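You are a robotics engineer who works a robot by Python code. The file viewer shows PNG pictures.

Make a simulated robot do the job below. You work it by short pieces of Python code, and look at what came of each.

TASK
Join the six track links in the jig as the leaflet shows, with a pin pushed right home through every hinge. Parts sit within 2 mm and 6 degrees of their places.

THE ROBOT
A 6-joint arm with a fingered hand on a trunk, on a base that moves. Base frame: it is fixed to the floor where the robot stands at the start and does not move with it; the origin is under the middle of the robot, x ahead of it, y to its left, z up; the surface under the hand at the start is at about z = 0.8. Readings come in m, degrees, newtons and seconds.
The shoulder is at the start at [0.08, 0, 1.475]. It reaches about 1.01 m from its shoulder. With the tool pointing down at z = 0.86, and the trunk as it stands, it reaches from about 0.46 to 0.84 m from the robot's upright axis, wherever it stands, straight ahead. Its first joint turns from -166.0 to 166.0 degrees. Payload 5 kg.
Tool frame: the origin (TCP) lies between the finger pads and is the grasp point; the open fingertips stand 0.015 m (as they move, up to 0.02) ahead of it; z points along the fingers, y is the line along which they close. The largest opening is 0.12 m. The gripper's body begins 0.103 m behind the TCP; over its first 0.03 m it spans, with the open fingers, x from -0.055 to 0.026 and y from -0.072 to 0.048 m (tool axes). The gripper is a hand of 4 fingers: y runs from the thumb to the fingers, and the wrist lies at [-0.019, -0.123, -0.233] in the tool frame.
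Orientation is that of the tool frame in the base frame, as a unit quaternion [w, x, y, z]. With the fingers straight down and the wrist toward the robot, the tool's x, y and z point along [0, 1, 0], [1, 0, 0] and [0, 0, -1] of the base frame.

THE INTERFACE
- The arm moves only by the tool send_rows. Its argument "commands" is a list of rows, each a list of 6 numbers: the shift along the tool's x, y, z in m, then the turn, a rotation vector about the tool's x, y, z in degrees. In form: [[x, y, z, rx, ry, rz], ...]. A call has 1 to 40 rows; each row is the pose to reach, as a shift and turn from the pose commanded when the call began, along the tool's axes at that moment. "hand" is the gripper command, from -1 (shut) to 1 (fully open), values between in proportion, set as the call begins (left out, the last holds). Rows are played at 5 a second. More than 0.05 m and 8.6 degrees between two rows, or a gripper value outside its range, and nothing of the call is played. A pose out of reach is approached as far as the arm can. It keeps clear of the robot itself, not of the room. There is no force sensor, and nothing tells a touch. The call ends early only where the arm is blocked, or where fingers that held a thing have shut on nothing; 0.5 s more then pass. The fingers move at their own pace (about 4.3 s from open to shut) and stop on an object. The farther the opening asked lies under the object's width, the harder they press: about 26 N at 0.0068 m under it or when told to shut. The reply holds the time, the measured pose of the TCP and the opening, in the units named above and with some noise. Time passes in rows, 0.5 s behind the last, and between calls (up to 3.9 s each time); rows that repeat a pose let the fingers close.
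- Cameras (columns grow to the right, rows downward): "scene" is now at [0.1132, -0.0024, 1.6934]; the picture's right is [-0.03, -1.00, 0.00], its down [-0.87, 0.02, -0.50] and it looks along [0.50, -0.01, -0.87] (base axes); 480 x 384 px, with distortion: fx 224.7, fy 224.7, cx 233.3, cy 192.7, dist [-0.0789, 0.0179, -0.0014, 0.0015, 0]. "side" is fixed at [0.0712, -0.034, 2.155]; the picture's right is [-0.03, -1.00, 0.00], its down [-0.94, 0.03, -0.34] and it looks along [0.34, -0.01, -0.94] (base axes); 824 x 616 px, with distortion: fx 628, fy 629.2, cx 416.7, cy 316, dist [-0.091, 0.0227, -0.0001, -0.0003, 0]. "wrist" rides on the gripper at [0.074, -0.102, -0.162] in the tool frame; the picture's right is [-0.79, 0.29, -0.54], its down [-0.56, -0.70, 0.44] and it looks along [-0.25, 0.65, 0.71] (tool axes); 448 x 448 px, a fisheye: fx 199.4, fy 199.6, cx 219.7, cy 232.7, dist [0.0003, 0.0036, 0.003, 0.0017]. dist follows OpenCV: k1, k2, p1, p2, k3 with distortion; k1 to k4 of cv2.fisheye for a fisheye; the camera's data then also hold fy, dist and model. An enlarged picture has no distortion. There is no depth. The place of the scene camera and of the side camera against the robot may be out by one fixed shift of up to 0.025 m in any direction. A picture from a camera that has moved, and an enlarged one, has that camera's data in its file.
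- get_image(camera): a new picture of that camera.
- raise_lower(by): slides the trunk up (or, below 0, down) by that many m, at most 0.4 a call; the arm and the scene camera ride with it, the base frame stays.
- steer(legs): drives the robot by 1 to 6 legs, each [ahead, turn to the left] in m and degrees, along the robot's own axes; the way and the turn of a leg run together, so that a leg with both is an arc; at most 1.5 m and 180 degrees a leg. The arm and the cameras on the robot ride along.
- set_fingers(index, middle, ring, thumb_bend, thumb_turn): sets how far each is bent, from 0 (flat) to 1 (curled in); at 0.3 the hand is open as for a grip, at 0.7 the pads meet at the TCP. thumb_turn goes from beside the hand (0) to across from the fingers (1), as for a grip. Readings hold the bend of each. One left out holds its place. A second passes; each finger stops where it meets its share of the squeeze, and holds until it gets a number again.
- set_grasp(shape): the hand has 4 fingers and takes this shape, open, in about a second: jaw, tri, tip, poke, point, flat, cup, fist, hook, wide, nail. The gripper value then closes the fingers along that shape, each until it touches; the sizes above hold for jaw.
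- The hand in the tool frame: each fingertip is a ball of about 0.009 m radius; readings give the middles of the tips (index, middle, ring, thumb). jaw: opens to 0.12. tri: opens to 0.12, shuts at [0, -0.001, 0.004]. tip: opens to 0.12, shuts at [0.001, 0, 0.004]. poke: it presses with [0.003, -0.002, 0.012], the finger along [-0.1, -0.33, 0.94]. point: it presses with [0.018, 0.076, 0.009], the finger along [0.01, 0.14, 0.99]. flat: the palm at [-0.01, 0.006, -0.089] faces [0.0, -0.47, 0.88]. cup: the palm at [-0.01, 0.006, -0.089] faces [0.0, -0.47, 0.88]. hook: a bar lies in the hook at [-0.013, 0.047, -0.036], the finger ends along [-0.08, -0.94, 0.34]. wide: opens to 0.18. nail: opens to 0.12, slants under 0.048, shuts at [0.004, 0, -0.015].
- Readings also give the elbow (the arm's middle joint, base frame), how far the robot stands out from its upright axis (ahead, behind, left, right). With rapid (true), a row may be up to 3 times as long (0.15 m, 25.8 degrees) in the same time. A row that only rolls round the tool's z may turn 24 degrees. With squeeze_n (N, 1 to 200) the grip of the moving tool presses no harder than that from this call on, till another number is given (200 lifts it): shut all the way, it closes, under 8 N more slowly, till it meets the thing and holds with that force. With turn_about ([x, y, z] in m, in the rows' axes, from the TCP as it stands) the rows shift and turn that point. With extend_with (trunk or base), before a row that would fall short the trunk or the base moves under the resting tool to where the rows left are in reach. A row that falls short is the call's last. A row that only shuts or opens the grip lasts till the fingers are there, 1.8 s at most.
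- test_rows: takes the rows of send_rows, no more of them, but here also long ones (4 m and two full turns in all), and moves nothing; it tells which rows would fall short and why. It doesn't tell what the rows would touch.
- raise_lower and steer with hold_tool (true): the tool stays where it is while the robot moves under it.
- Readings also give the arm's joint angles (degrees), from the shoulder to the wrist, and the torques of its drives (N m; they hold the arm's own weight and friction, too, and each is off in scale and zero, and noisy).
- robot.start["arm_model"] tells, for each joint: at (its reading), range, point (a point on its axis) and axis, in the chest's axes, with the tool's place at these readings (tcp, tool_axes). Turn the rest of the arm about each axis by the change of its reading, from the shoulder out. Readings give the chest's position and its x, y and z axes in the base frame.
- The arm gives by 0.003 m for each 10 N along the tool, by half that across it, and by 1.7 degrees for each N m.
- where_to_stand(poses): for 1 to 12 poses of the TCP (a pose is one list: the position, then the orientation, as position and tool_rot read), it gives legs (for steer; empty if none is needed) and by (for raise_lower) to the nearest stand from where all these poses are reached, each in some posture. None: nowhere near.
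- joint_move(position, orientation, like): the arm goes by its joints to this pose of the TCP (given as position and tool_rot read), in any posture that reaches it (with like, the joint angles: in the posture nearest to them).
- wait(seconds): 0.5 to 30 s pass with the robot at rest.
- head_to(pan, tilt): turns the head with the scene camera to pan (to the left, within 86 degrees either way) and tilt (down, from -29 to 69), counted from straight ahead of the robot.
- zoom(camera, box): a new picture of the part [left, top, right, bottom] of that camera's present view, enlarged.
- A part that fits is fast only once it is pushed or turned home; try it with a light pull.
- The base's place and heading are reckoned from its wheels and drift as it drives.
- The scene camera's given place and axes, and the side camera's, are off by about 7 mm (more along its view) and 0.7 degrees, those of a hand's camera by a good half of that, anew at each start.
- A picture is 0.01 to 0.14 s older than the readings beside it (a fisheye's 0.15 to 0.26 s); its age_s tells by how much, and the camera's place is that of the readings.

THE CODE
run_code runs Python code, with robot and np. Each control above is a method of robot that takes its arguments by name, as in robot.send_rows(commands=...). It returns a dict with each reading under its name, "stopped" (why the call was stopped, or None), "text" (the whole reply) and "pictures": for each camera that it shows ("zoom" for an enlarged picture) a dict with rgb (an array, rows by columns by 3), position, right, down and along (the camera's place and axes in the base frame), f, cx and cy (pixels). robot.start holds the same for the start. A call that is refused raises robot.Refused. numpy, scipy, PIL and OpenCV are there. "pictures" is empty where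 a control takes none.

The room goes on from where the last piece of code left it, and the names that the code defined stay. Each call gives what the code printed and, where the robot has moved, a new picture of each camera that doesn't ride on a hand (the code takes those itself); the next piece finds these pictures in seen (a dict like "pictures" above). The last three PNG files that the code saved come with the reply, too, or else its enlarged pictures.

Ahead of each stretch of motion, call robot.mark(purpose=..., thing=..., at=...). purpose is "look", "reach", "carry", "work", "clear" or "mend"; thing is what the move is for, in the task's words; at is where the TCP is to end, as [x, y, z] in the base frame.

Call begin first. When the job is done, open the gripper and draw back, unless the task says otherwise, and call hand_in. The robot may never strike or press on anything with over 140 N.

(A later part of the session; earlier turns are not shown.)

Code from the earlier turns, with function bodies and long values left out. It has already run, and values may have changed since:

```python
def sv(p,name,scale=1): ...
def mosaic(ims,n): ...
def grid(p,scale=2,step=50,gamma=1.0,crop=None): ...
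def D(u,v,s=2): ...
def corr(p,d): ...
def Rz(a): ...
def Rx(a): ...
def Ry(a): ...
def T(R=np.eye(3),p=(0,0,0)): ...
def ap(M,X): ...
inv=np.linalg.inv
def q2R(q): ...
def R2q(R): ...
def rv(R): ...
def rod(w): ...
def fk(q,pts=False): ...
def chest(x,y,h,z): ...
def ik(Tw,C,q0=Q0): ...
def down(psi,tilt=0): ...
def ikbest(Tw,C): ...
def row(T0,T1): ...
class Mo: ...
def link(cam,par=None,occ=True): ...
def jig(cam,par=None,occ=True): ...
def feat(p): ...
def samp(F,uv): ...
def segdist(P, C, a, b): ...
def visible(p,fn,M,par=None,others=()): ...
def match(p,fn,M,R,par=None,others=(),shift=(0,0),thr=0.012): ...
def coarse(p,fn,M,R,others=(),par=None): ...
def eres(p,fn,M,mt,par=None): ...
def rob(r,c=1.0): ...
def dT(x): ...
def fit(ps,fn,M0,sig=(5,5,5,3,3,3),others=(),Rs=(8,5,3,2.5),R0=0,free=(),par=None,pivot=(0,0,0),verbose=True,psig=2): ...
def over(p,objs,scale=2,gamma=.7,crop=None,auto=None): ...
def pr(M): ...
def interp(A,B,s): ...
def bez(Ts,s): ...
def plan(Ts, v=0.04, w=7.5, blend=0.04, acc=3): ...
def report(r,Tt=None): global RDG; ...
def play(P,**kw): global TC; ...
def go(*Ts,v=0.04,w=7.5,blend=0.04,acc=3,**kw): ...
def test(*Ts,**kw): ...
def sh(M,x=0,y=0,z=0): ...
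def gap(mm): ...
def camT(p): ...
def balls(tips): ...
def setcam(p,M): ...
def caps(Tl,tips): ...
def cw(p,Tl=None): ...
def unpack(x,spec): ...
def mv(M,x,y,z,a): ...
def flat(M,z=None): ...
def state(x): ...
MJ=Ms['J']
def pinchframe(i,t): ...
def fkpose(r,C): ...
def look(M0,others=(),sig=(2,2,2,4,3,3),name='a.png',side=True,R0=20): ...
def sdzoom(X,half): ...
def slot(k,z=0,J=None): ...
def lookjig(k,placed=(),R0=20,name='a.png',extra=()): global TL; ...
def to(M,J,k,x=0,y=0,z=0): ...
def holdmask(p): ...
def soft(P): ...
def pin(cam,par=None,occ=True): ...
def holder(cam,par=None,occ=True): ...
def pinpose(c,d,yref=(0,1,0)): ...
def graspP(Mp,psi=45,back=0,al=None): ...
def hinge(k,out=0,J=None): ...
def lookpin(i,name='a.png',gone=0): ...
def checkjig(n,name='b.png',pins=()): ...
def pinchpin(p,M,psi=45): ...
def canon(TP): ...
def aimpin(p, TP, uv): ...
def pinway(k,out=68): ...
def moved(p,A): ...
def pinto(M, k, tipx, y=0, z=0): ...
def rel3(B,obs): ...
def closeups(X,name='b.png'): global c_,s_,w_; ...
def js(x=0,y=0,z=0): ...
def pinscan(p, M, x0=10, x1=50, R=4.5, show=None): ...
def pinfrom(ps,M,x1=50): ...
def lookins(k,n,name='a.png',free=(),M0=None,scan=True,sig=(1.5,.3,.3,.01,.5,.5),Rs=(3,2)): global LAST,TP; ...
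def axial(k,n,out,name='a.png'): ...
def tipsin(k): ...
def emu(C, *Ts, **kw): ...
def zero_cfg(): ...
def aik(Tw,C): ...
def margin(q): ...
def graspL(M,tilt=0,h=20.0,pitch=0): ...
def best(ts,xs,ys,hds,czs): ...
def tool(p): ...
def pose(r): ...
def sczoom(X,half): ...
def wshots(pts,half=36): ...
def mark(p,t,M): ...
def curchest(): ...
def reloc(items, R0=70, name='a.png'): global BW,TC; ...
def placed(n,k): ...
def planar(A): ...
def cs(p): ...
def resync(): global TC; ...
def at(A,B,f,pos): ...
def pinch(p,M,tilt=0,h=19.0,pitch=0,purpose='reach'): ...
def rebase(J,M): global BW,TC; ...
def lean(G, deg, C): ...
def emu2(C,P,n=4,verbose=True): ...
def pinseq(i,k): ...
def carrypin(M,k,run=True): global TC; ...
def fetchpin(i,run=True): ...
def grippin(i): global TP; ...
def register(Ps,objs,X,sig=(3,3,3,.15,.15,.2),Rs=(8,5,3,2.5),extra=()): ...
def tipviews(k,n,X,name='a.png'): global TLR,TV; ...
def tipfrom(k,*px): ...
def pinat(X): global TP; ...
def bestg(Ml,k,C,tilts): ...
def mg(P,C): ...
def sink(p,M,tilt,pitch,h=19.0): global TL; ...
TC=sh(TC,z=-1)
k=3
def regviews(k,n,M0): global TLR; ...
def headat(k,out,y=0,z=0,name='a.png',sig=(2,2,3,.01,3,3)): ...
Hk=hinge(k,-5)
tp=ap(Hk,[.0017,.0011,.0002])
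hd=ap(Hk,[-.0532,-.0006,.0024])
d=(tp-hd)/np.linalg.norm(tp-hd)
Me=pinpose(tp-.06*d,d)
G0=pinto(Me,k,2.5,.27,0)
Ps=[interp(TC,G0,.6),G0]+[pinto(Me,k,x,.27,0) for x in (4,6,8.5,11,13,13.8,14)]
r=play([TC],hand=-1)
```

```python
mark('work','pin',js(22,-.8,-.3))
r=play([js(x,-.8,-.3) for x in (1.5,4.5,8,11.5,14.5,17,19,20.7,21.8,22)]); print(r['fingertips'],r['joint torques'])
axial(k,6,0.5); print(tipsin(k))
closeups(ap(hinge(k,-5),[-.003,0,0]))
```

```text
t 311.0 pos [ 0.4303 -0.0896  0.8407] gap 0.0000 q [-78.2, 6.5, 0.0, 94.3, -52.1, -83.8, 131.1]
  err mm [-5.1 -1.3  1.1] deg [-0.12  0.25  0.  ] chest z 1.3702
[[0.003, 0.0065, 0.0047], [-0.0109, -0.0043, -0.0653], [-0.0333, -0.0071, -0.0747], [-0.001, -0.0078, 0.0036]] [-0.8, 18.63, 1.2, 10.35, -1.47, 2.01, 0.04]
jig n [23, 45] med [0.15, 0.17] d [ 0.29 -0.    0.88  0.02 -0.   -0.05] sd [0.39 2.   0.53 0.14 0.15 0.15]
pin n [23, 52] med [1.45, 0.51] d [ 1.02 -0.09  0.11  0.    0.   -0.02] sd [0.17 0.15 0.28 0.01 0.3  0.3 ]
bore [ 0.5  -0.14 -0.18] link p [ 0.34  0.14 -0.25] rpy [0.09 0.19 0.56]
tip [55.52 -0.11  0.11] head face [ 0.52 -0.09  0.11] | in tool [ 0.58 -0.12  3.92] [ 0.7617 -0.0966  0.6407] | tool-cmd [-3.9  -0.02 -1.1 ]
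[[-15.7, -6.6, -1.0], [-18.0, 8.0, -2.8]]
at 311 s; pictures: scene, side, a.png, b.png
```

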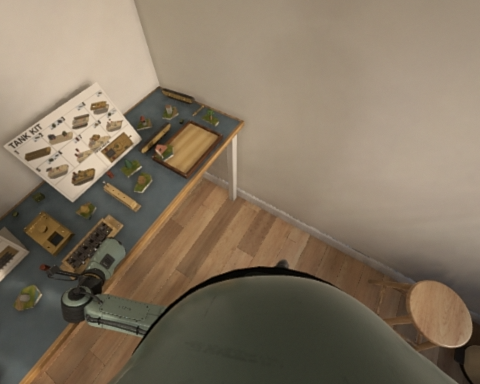

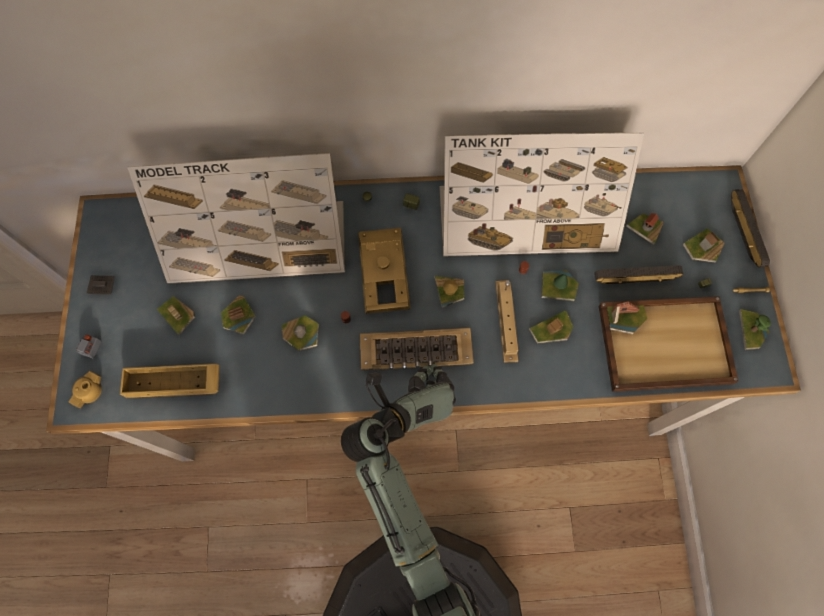

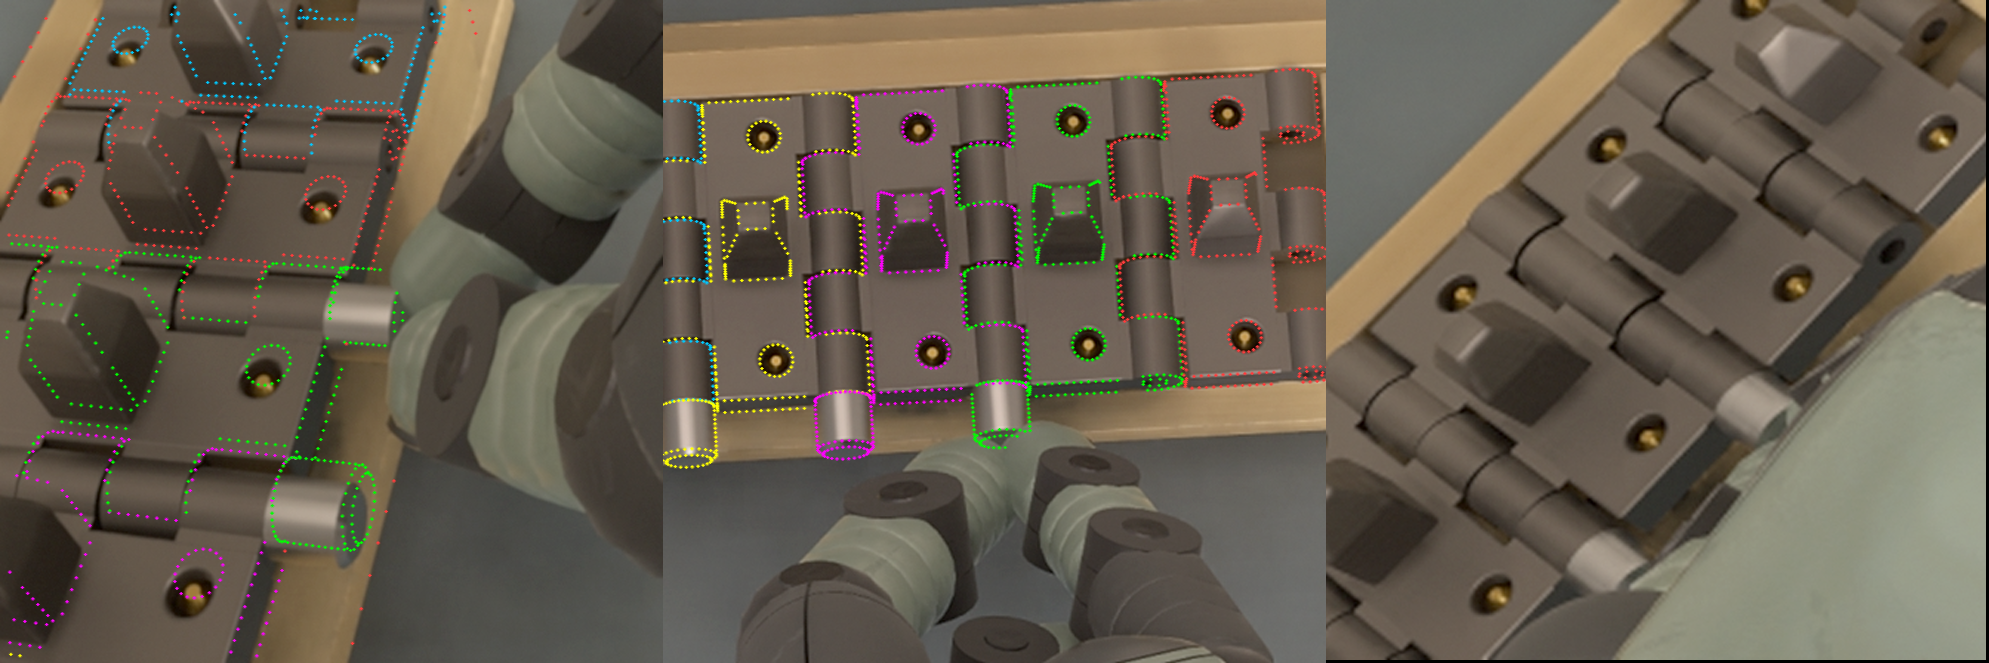

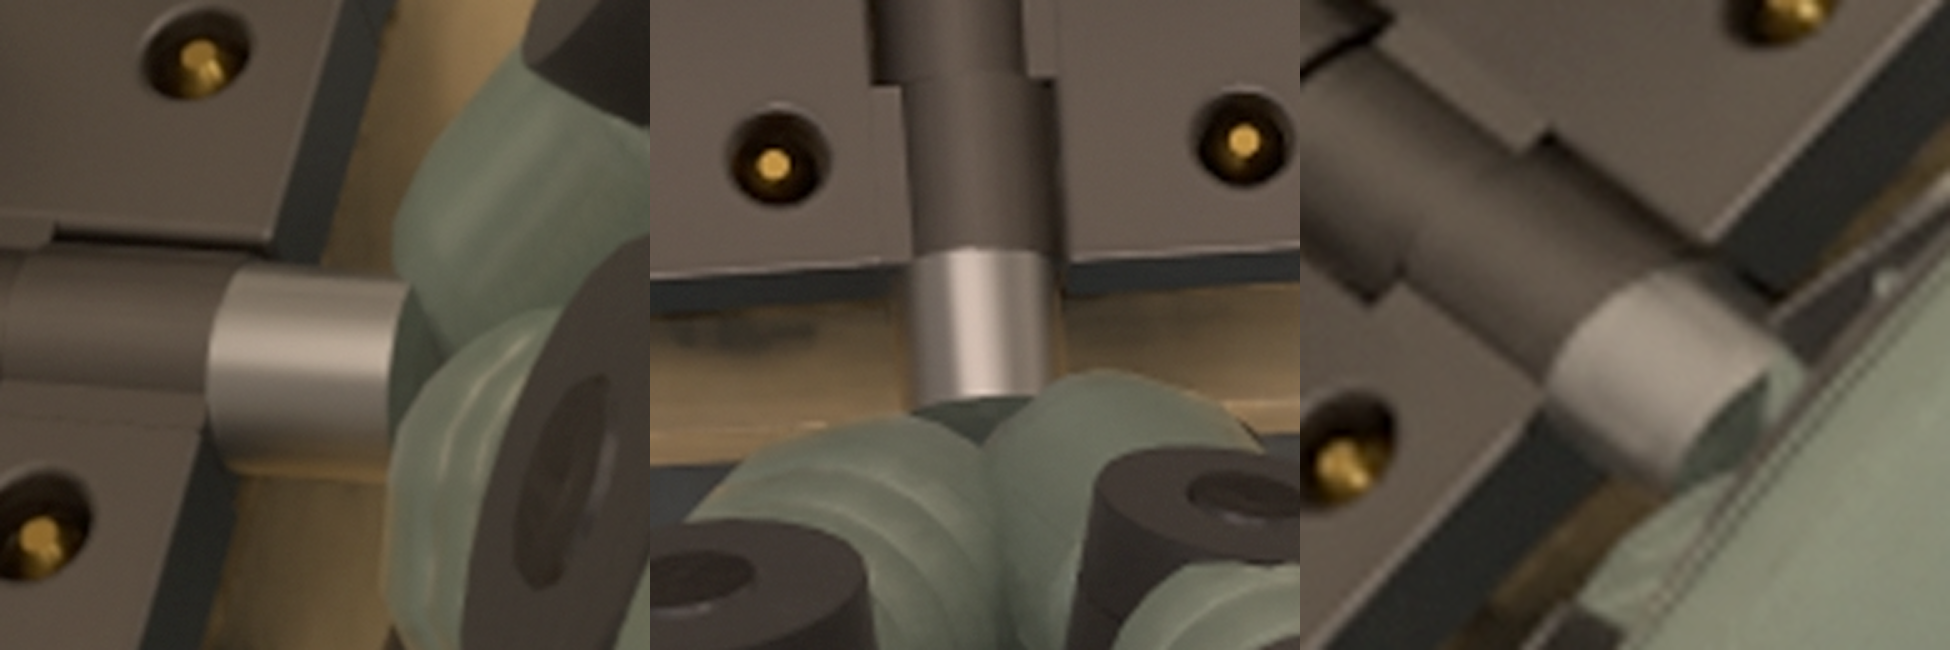

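```python
PINS=[(pin,hinge(j)) for j in range(4)]
fetchpin(4,run=False)
```

```text
24 [7, 5, 5, 4, 3, 3, 2, 2, 1, 1, 2, 2, 3, 4, 7, 9, 12, 15, 18, 21, 25, 27, 27, 28]
[[418, -84, 851], [415, -97, 890], [423, -113, 902], [433, -130, 909], [443, -147, 917], [453, -163, 925], [464, -180, 932], [491, -195, 933], [527, -209, 931], [562, -223, 929], [599, -238, 922], [619, -253, 876]]
every row is in reach
at 311 s; pictures: scene, side
```

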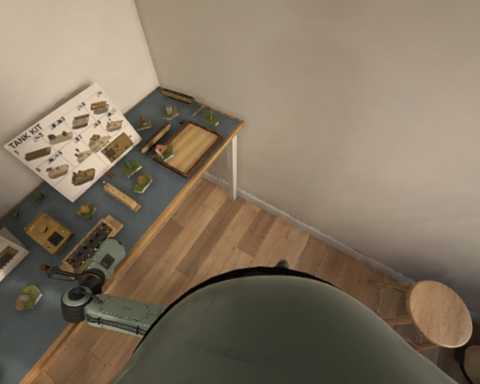

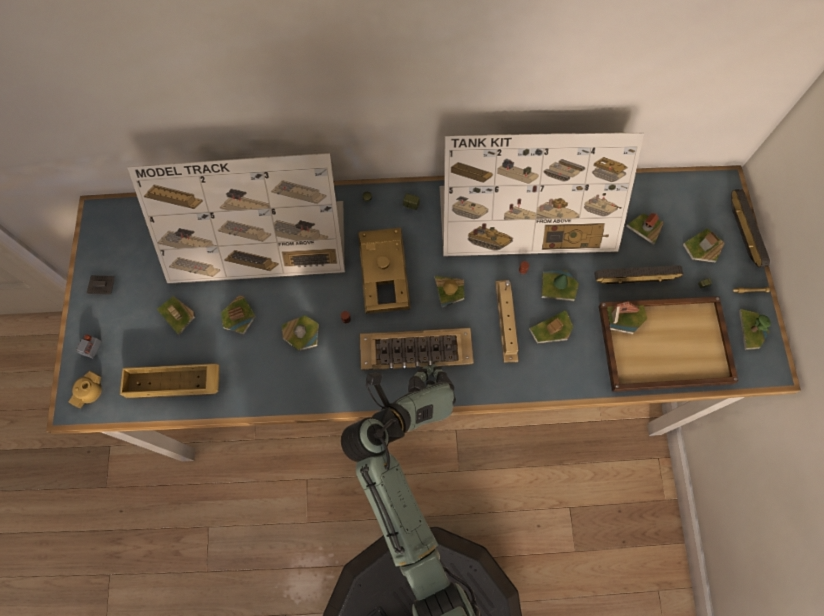

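```python
fetchpin(4)
s,JS,N=checkjig(6,'d.png',[0,1,2,3]); LN=[MJ@inv(JS)@m for m in N]
p,M,H=lookpin(4)
```

```text
24 [7, 5, 5, 4, 3, 3, 2, 2, 1, 1, 2, 2, 3, 4, 7, 9, 12, 15, 18, 21, 25, 27, 27, 28]
[[418, -84, 851], [415, -97, 890], [423, -113, 902], [433, -130, 909], [443, -147, 917], [453, -163, 925], [464, -180, 932], [491, -195, 933], [527, -209, 931], [562, -223, 929], [599, -238, 922], [619, -253, 876]]
every row is in reach
t 311.9 pos [ 0.4232 -0.0895  0.8418] gap 0.0000 q [-78.8, 5.2, 0.0, 96.1, -52.2, -84.3, 131.1]
  err mm [ 0.8 -1.   1.2] deg [-0.06  0.14  0.15] chest z 1.3698
t 317.3 pos [ 0.6129 -0.2634  0.8733] gap 0.0261 q [-42.5, 24.7, 0.0, 75.5, 17.6, -42.4, -77.9]
  err mm [ 0.2 -0.7 -0.1] deg [0.02 0.31 0.21] chest z 1.3698
link 1 p [ 0.1   0.29 -0.  ] rpy [ 0.01  0.04 -0.27]
link 2 p [ 0.09  0.16 -0.  ] rpy [-0.11  0.08 -0.2 ]
link 3 p [ 0.09  0.25 -0.  ] rpy [-0.1   0.06 -0.09]
link 4 p [ 0.14  0.19 -0.  ] rpy [-0.22 -0.03  0.24]
link 5 p [-0.14  0.2  -0.  ] rpy [-0.13  0.02  0.3 ]
link 6 p [-0.26 -0.   -0.  ] rpy [-0.12  0.01  0.75]
tool p [ 619.51 -254.52  873.18] rpy [174.19  46.94 130.09]
holder n [117, 184] med [0.19, 0.27] d [ 0.1   1.04 -2.36 -0.01 -0.18  0.06] sd [0.13 0.1  0.16 0.13 0.09 0.06]
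p [ 558.94 -259.92  831.15] rpy [-0.04 -0.19  1.49]
pin n [130] med [0.24] d [-0.64 -0.03  0.03  0.   -0.1   0.05] sd [0.13 0.1  0.29 0.01 0.66 0.3 ]
head in pinch frame [1.53 1.1  7.66] [0.7614 0.0045 0.6483]
at 317 s; pictures: scene, side, d.png, a.png
```

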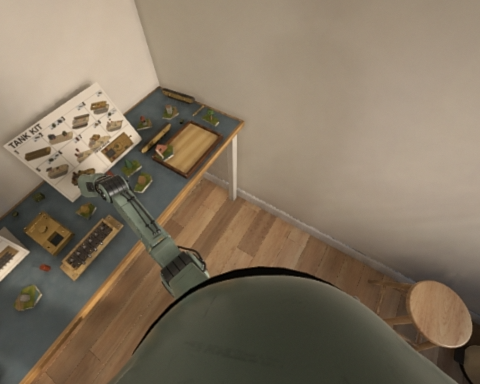

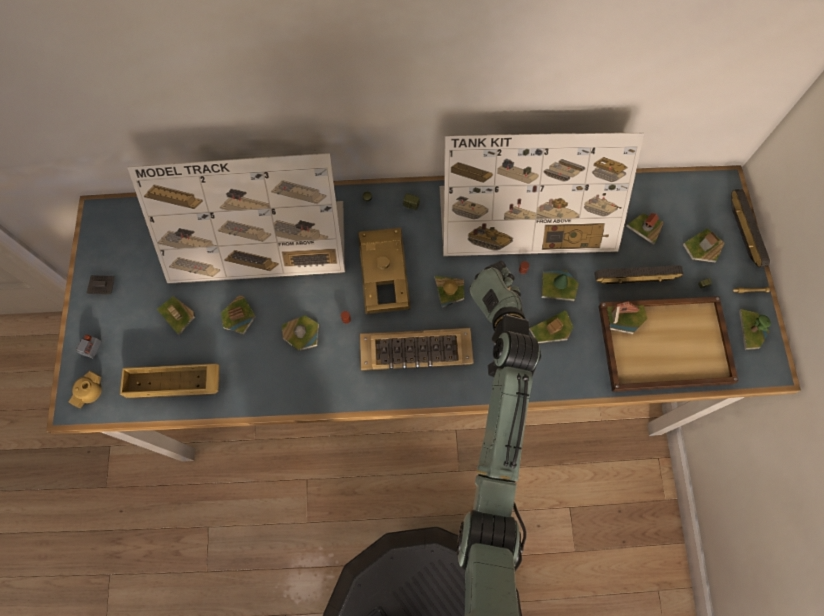

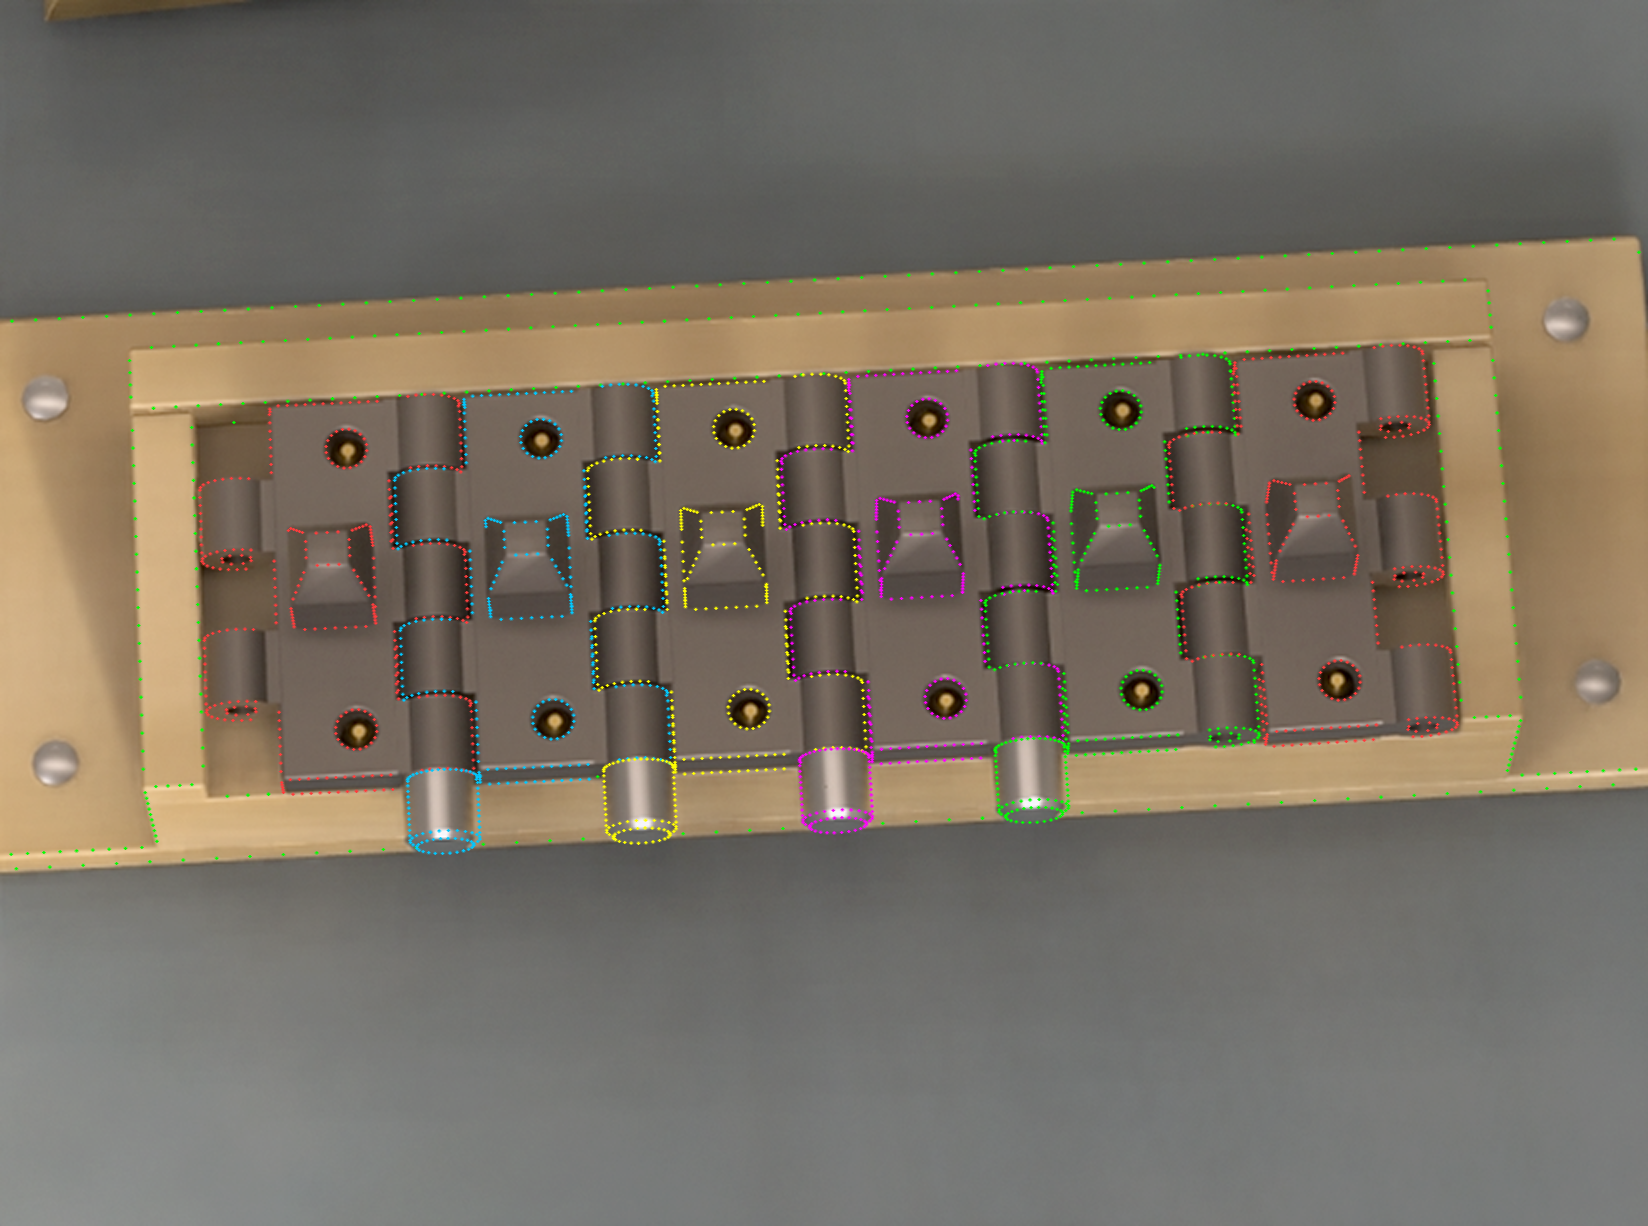

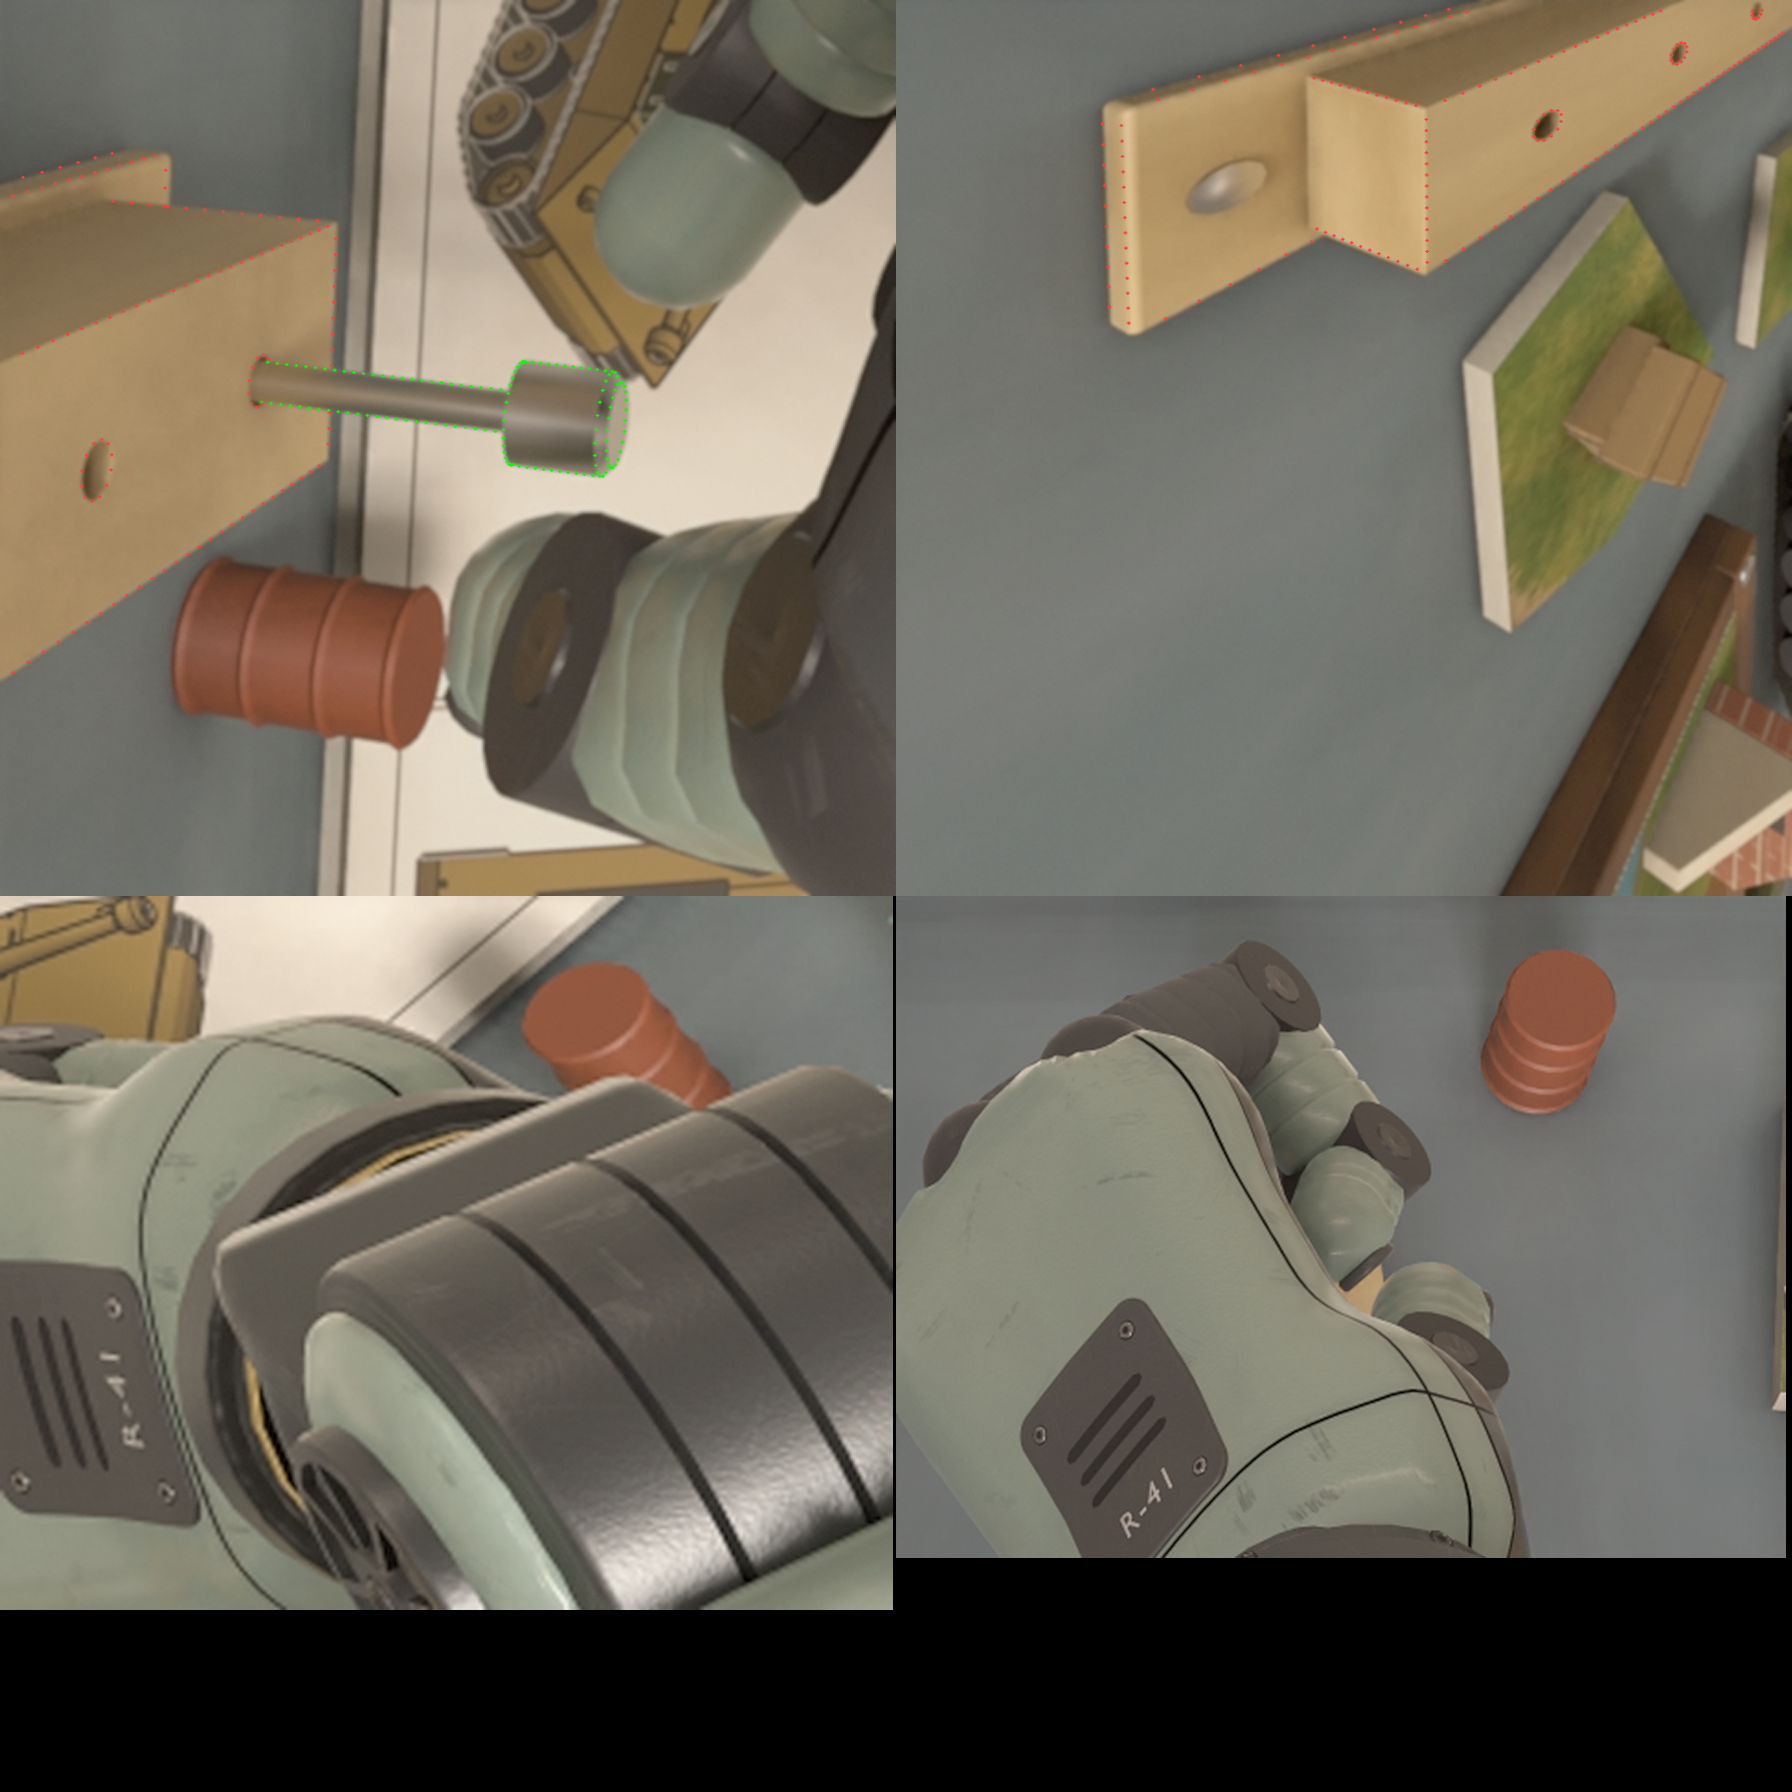

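```python
M2=sh(M,*(-p['Tl'][:3,2]*.9))
pinchpin(p,M2)
M=grippin(4)
carrypin(M,4,run=False)
```

```text
t 318.1 pos [ 0.616  -0.2656  0.8682] gap 0.0261 q [-42.4, 24.9, 0.0, 73.8, 18.6, -40.3, -79.1]
  err mm [-0.  -0.8  0.8] deg [0.02 0.01 0.15] chest z 1.3698
t 320.0 pos [ 0.6162 -0.2654  0.8684] gap 0.0065 q [-42.4, 24.8, 0.0, 73.8, 18.6, -40.3, -79.1]
  err mm [ 0.2 -0.5  1. ] deg [0.02 0.01 0.15] chest z 1.3698
[[0.0036, 0.0103, 0.006], [-0.0115, -0.0035, -0.0645], [-0.0336, -0.0068, -0.0737], [-0.0002, -0.0137, 0.0032]] [0.69, 0.98, 1.0, 0.67, 1.0] [-0.23, 22.91, 1.43, 11.19, 0.56, 1.44, 0.1]
tool p [ 622.92 -254.31  868.  ] rpy [173.57  47.49 129.7 ]
holder n [119, 160] med [0.16, 0.34] d [ 0.45  2.49  0.11 -0.05 -0.17  0.13] sd [0.12 0.1  0.14 0.13 0.08 0.06]
p [ 559.26 -258.46  833.62] rpy [-0.08 -0.18  1.57]
pin n [58] med [0.63] d [-0.43  0.27  0.1   0.    0.1  -0.17] sd [0.26 0.19 0.29 0.01 0.68 0.48]
head in pinch frame [-1.6  -0.06  0.2 ] [ 0.7676 -0.0075  0.6408]
pin n [61, 59] med [0.24, 0.27] d [-0.27 -0.23 -0.08  0.    0.22 -1.  ] sd [0.23 0.15 0.47 0.01 0.93 0.38]
[-0.3805 -0.1207  4.2183] [ 0.7544 -0.1173  0.6459]
tip [ 617. -255.  854.] cam [ 423. -201.  962.]
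tip [ 584. -236.  862.] cam [ 394. -169.  967.]
tip [ 547. -214.  873.] cam [ 362. -132.  977.]
tip [ 511. -195.  886.] cam [335. -98. 992.]
tip [ 489. -176.  890.] cam [ 323.  -67. 1002.]
tip [ 480. -158.  886.] cam [ 326.  -40. 1006.]
tip [ 471. -143.  883.] cam [ 329.  -20. 1012.]
tip [ 461. -130.  880.] cam [ 332.   -6. 1020.]
tip [ 449. -120.  876.] cam [ 331.    0. 1029.]
tip [ 437. -113.  870.] cam [ 328.    1. 1034.]
tip [ 441. -110.  846.] cam [ 338.   -5. 1020.]
27 [27, 28, 28, 28, 29, 28, 24, 20, 16, 13, 9, 7, 4, 3, 2, 1, 0, 0, 0, 0, 0, 0, 0, 1, 2, 3, 3]
every row is in reach
at 320 s; pictures: scene, side, b.png
```

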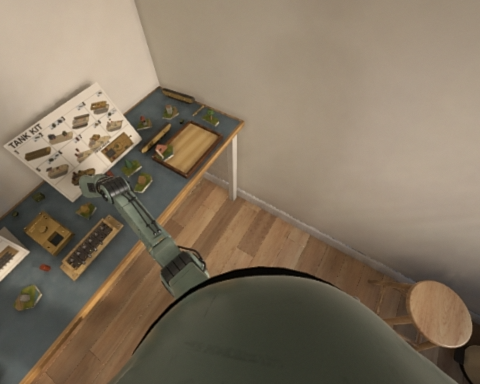

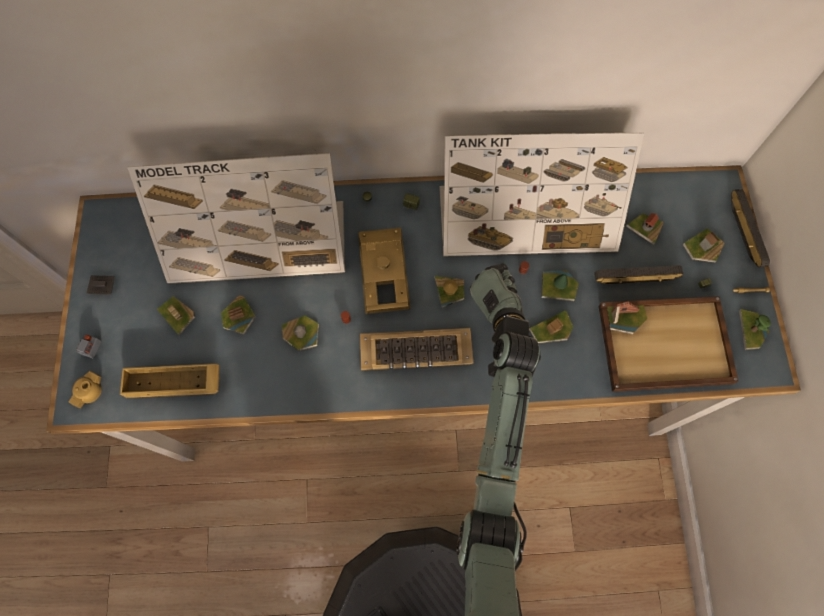

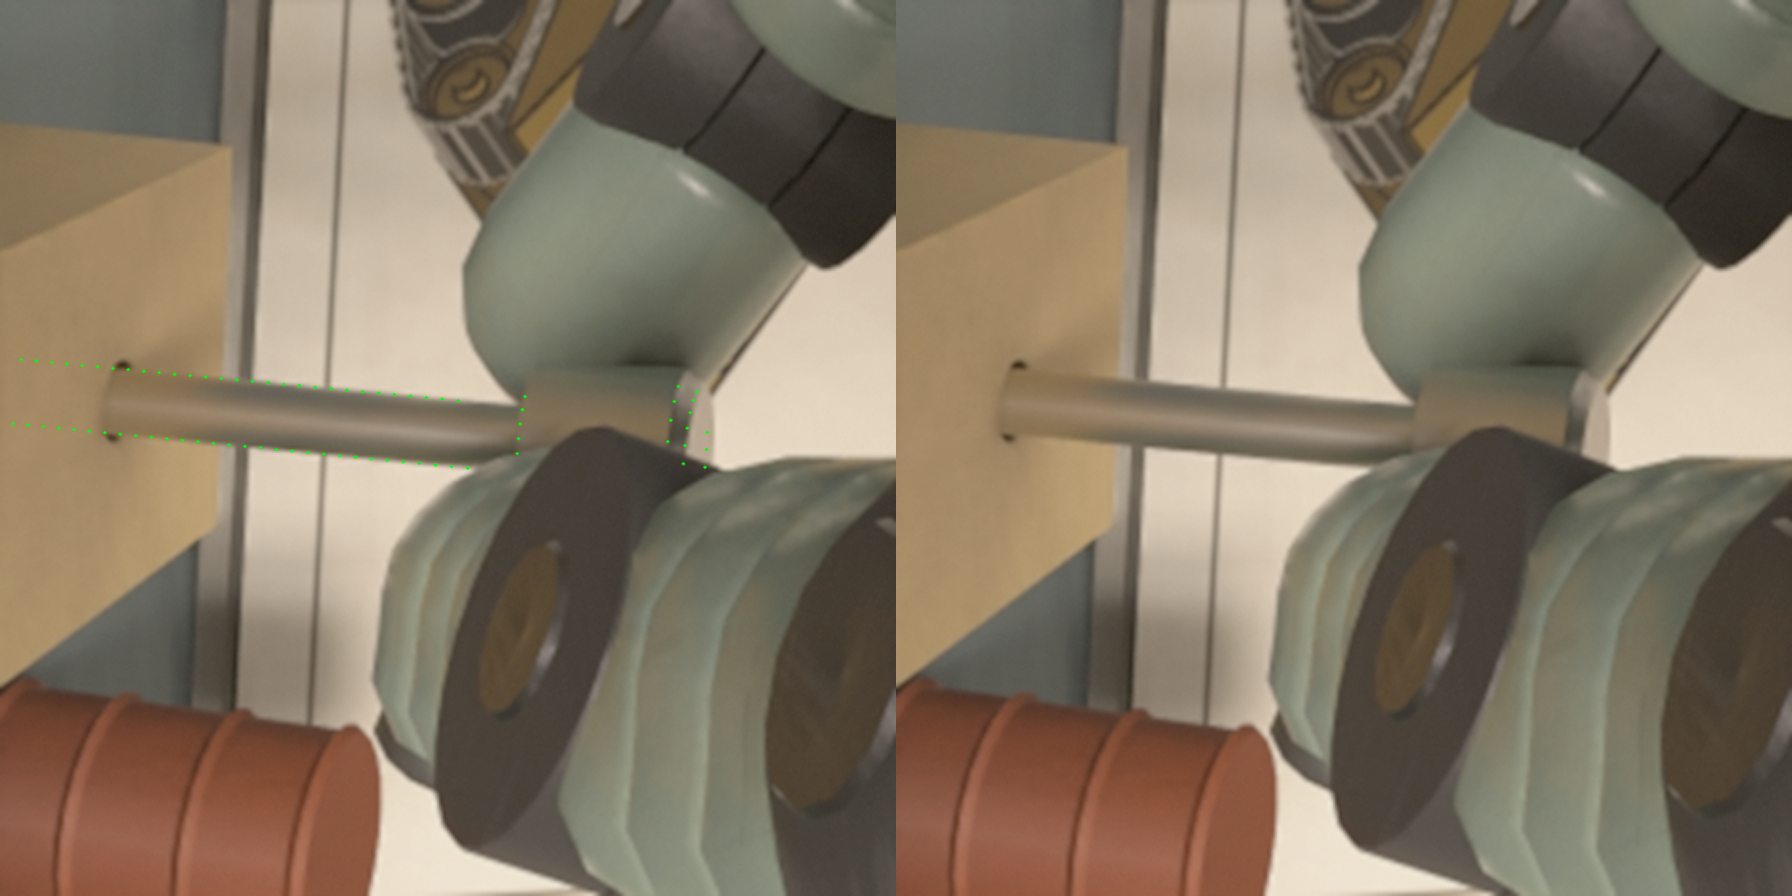

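```python
carrypin(M,4)
k=4
tipviews(k,6,ap(hinge(k,-5),[-.013,0,.002]))
```

```text
tip [ 617. -255.  854.] cam [ 423. -201.  962.]
tip [ 584. -236.  862.] cam [ 394. -169.  967.]
tip [ 547. -214.  873.] cam [ 362. -132.  977.]
tip [ 511. -195.  886.] cam [335. -98. 992.]
tip [ 489. -176.  890.] cam [ 323.  -67. 1002.]
tip [ 480. -158.  886.] cam [ 326.  -40. 1006.]
tip [ 471. -143.  883.] cam [ 329.  -20. 1012.]
tip [ 461. -130.  880.] cam [ 332.   -6. 1020.]
tip [ 449. -120.  876.] cam [ 331.    0. 1029.]
tip [ 437. -113.  870.] cam [ 328.    1. 1034.]
tip [ 441. -110.  846.] cam [ 338.   -5. 1020.]
27 [27, 28, 28, 28, 29, 28, 24, 20, 16, 13, 9, 7, 4, 3, 2, 1, 0, 0, 0, 0, 0, 0, 0, 1, 2, 3, 3]
every row is in reach
t 325.8 pos [ 0.3761 -0.1169  0.843 ] gap 0.0054 q [-77.3, 0.0, 0.0, 104.2, -50.3, -88.7, 126.3]
  err mm [-0.8  0.3  1.3] deg [ 0.1  -0.15  0.16] chest z 1.3698
[[0.0024, 0.0101, 0.0054], [-0.0098, -0.0031, -0.0689], [-0.0331, -0.0049, -0.0775], [0.0012, -0.0133, 0.0031]]
reg [-0.12  0.37 -0.03 -0.27 -0.09 -0.11] n 1126 med 0.31
reg [-0.18  0.    0.24  0.23  0.07 -0.  ] n 1057 med 0.32
at 326 s; pictures: scene, side, a.png
```

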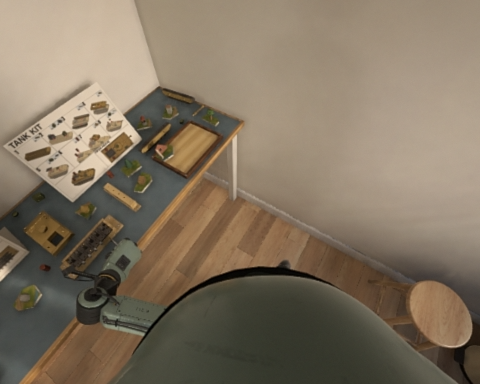

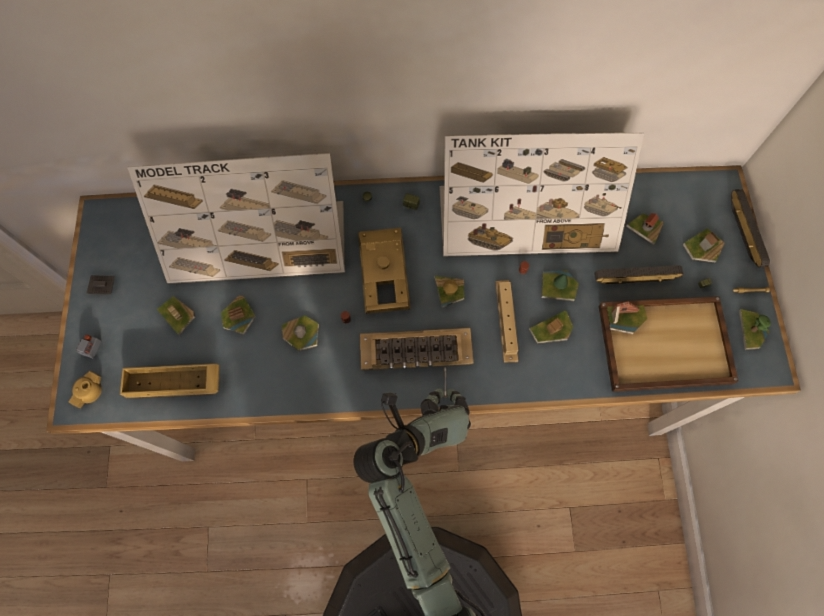

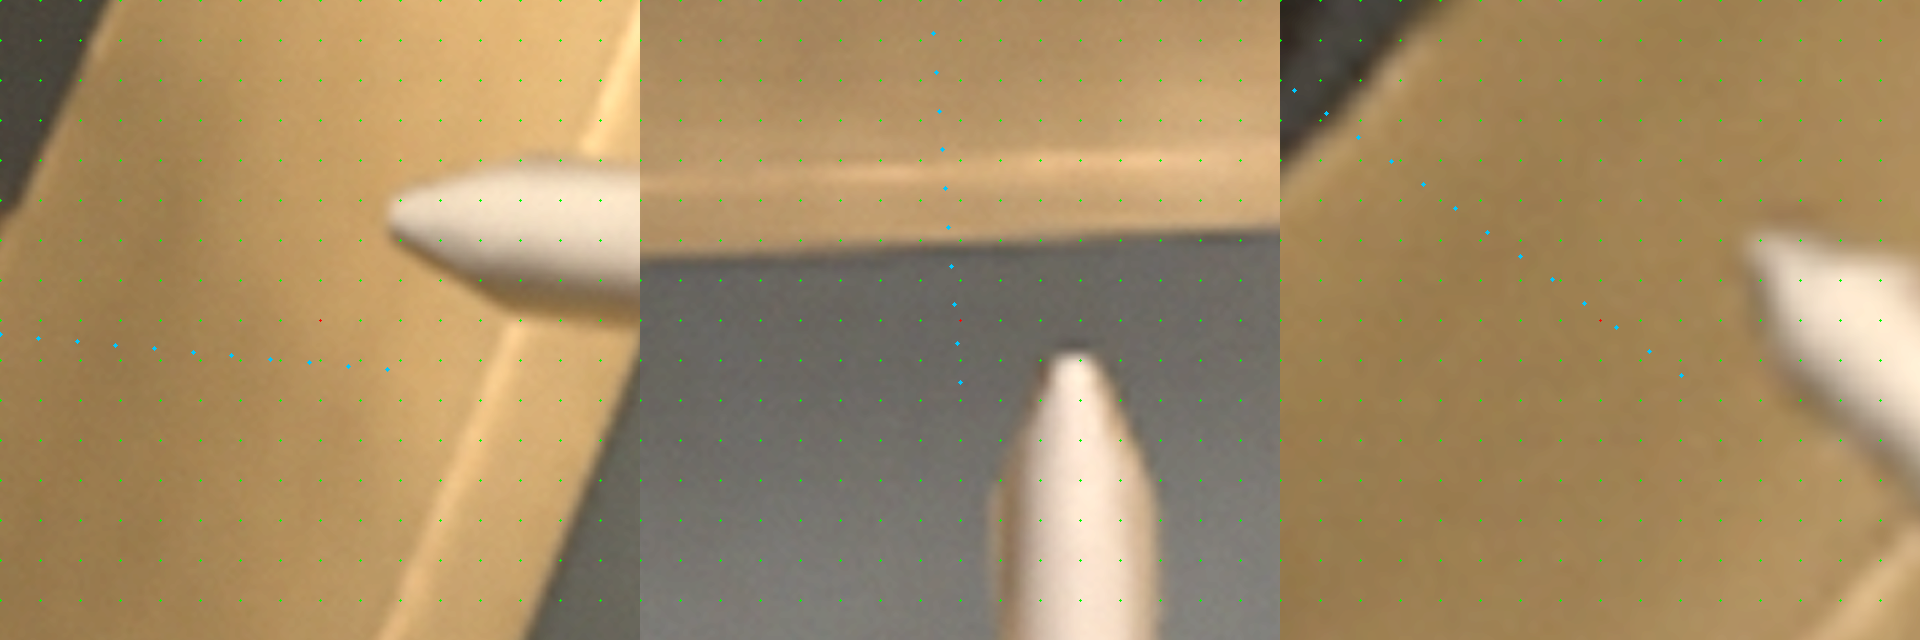

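```python
X=tipfrom(k,(388,216),(1071,346),(1748,229))
X2=tipfrom(k,(388,216),(1071,346),None)
X3=tipfrom(k,(388,216),None,(1748,229))
M=pinat(X); Hh=inv(hinge(k,-5)); print(pr(Hh@M),'tip in tool',ap(inv(TLR),X)*1000)
def wholepin(k,X,M,dz=(0,1.5,3)):
    Hh=inv(hinge(k,-5)); L=[(link,m) for m in LN]+placed(0,k)+[(jig,MJ)]
    W,s,c=regviews(k,6,M); out=[]
    for z in dz:
        hd=M[:3,3]+[0,0,z/1000]; d=(X-hd)/np.linalg.norm(X-hd)
        Mf=fit([W[1],W[2],W[3],s],pin,pinpose(X-.06*d,d),(1.5,.3,.3,.01,3,3),others=L,Rs=(9,6,4,3,2),pivot=(60,0,0))
        print('tip',(ap(Hh@Mf,[.06,0,0])*1000).round(2),'head',(ap(Hh@Mf,[0,0,0])*1000).round(2),'in tool',(inv(TLR)@Mf)[:3,3]*1000); out.append(Mf)
    Mf=out[len(out)//2]
    sv(mosaic([over(W[2],[(pin,Mf)],2),over(W[3],[(pin,Mf)],2),over(s,[(pin,Mf)],1.08),over(c,[(pin,Mf)],1.86)],2),'a.png')
    return out
MF=wholepin(k,X,M)
```

```text
tip [-13.75  -2.92   1.83] res [0.24 0.2  0.25] bore [-0.06  0.06  0.04]
fingertips [[-71.2, -11.9, 1.8], [-70.9, 11.6, 2.9]]
tip [-13.92  -2.66   2.52] res [0.04 0.04] bore [-0.06  0.06  0.04]
fingertips [[-71.2, -11.9, 1.8], [-70.9, 11.6, 2.9]]
tip [-13.61  -3.09   1.62] res [0.21 0.21] bore [-0.06  0.06  0.04]
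fingertips [[-71.2, -11.9, 1.8], [-70.9, 11.6, 2.9]]
length 57.8561697840262
p [-73.71  -0.5    1.93] rpy [-0.23  0.09 -2.31] tip in tool [44.8572 -5.623  41.9452]
reg [-0.12  0.37 -0.03 -0.26 -0.09 -0.11] n 1123 med 0.31
reg [-0.1   0.04  0.15  0.12  0.05 -0.06] n 909 med 0.32
pin n [134, 92, 95, 131] med [0.23, 0.34, 0.38, 0.97] d [-0.53  0.1   0.26 -0.    2.69 -1.33] sd [0.1  0.09 0.15 0.01 0.26 0.14]
tip [-14.28  -2.81   2.09] head [-74.09   1.     5.  ] in tool [ 1.1497 -2.4096  0.177 ]
pin n [134, 92, 95, 131] med [0.22, 0.34, 0.38, 0.98] d [-0.54  0.1   0.25 -0.    1.27 -1.33] sd [0.1  0.09 0.15 0.01 0.26 0.15]
tip [-14.29  -2.81   2.09] head [-74.09   1.01   5.01] in tool [ 1.1515 -2.4118  0.1702]
pin n [133, 92, 94, 131] med [0.21, 0.35, 0.39, 1.01] d [-0.56  0.1   0.23  0.   -0.15 -1.34] sd [0.1  0.09 0.15 0.01 0.26 0.15]
tip [-14.3   -2.81   2.09] head [-74.1    1.01   5.03] in tool [ 1.1541 -2.4187  0.1511]
at 326 s; pictures: a.png
```

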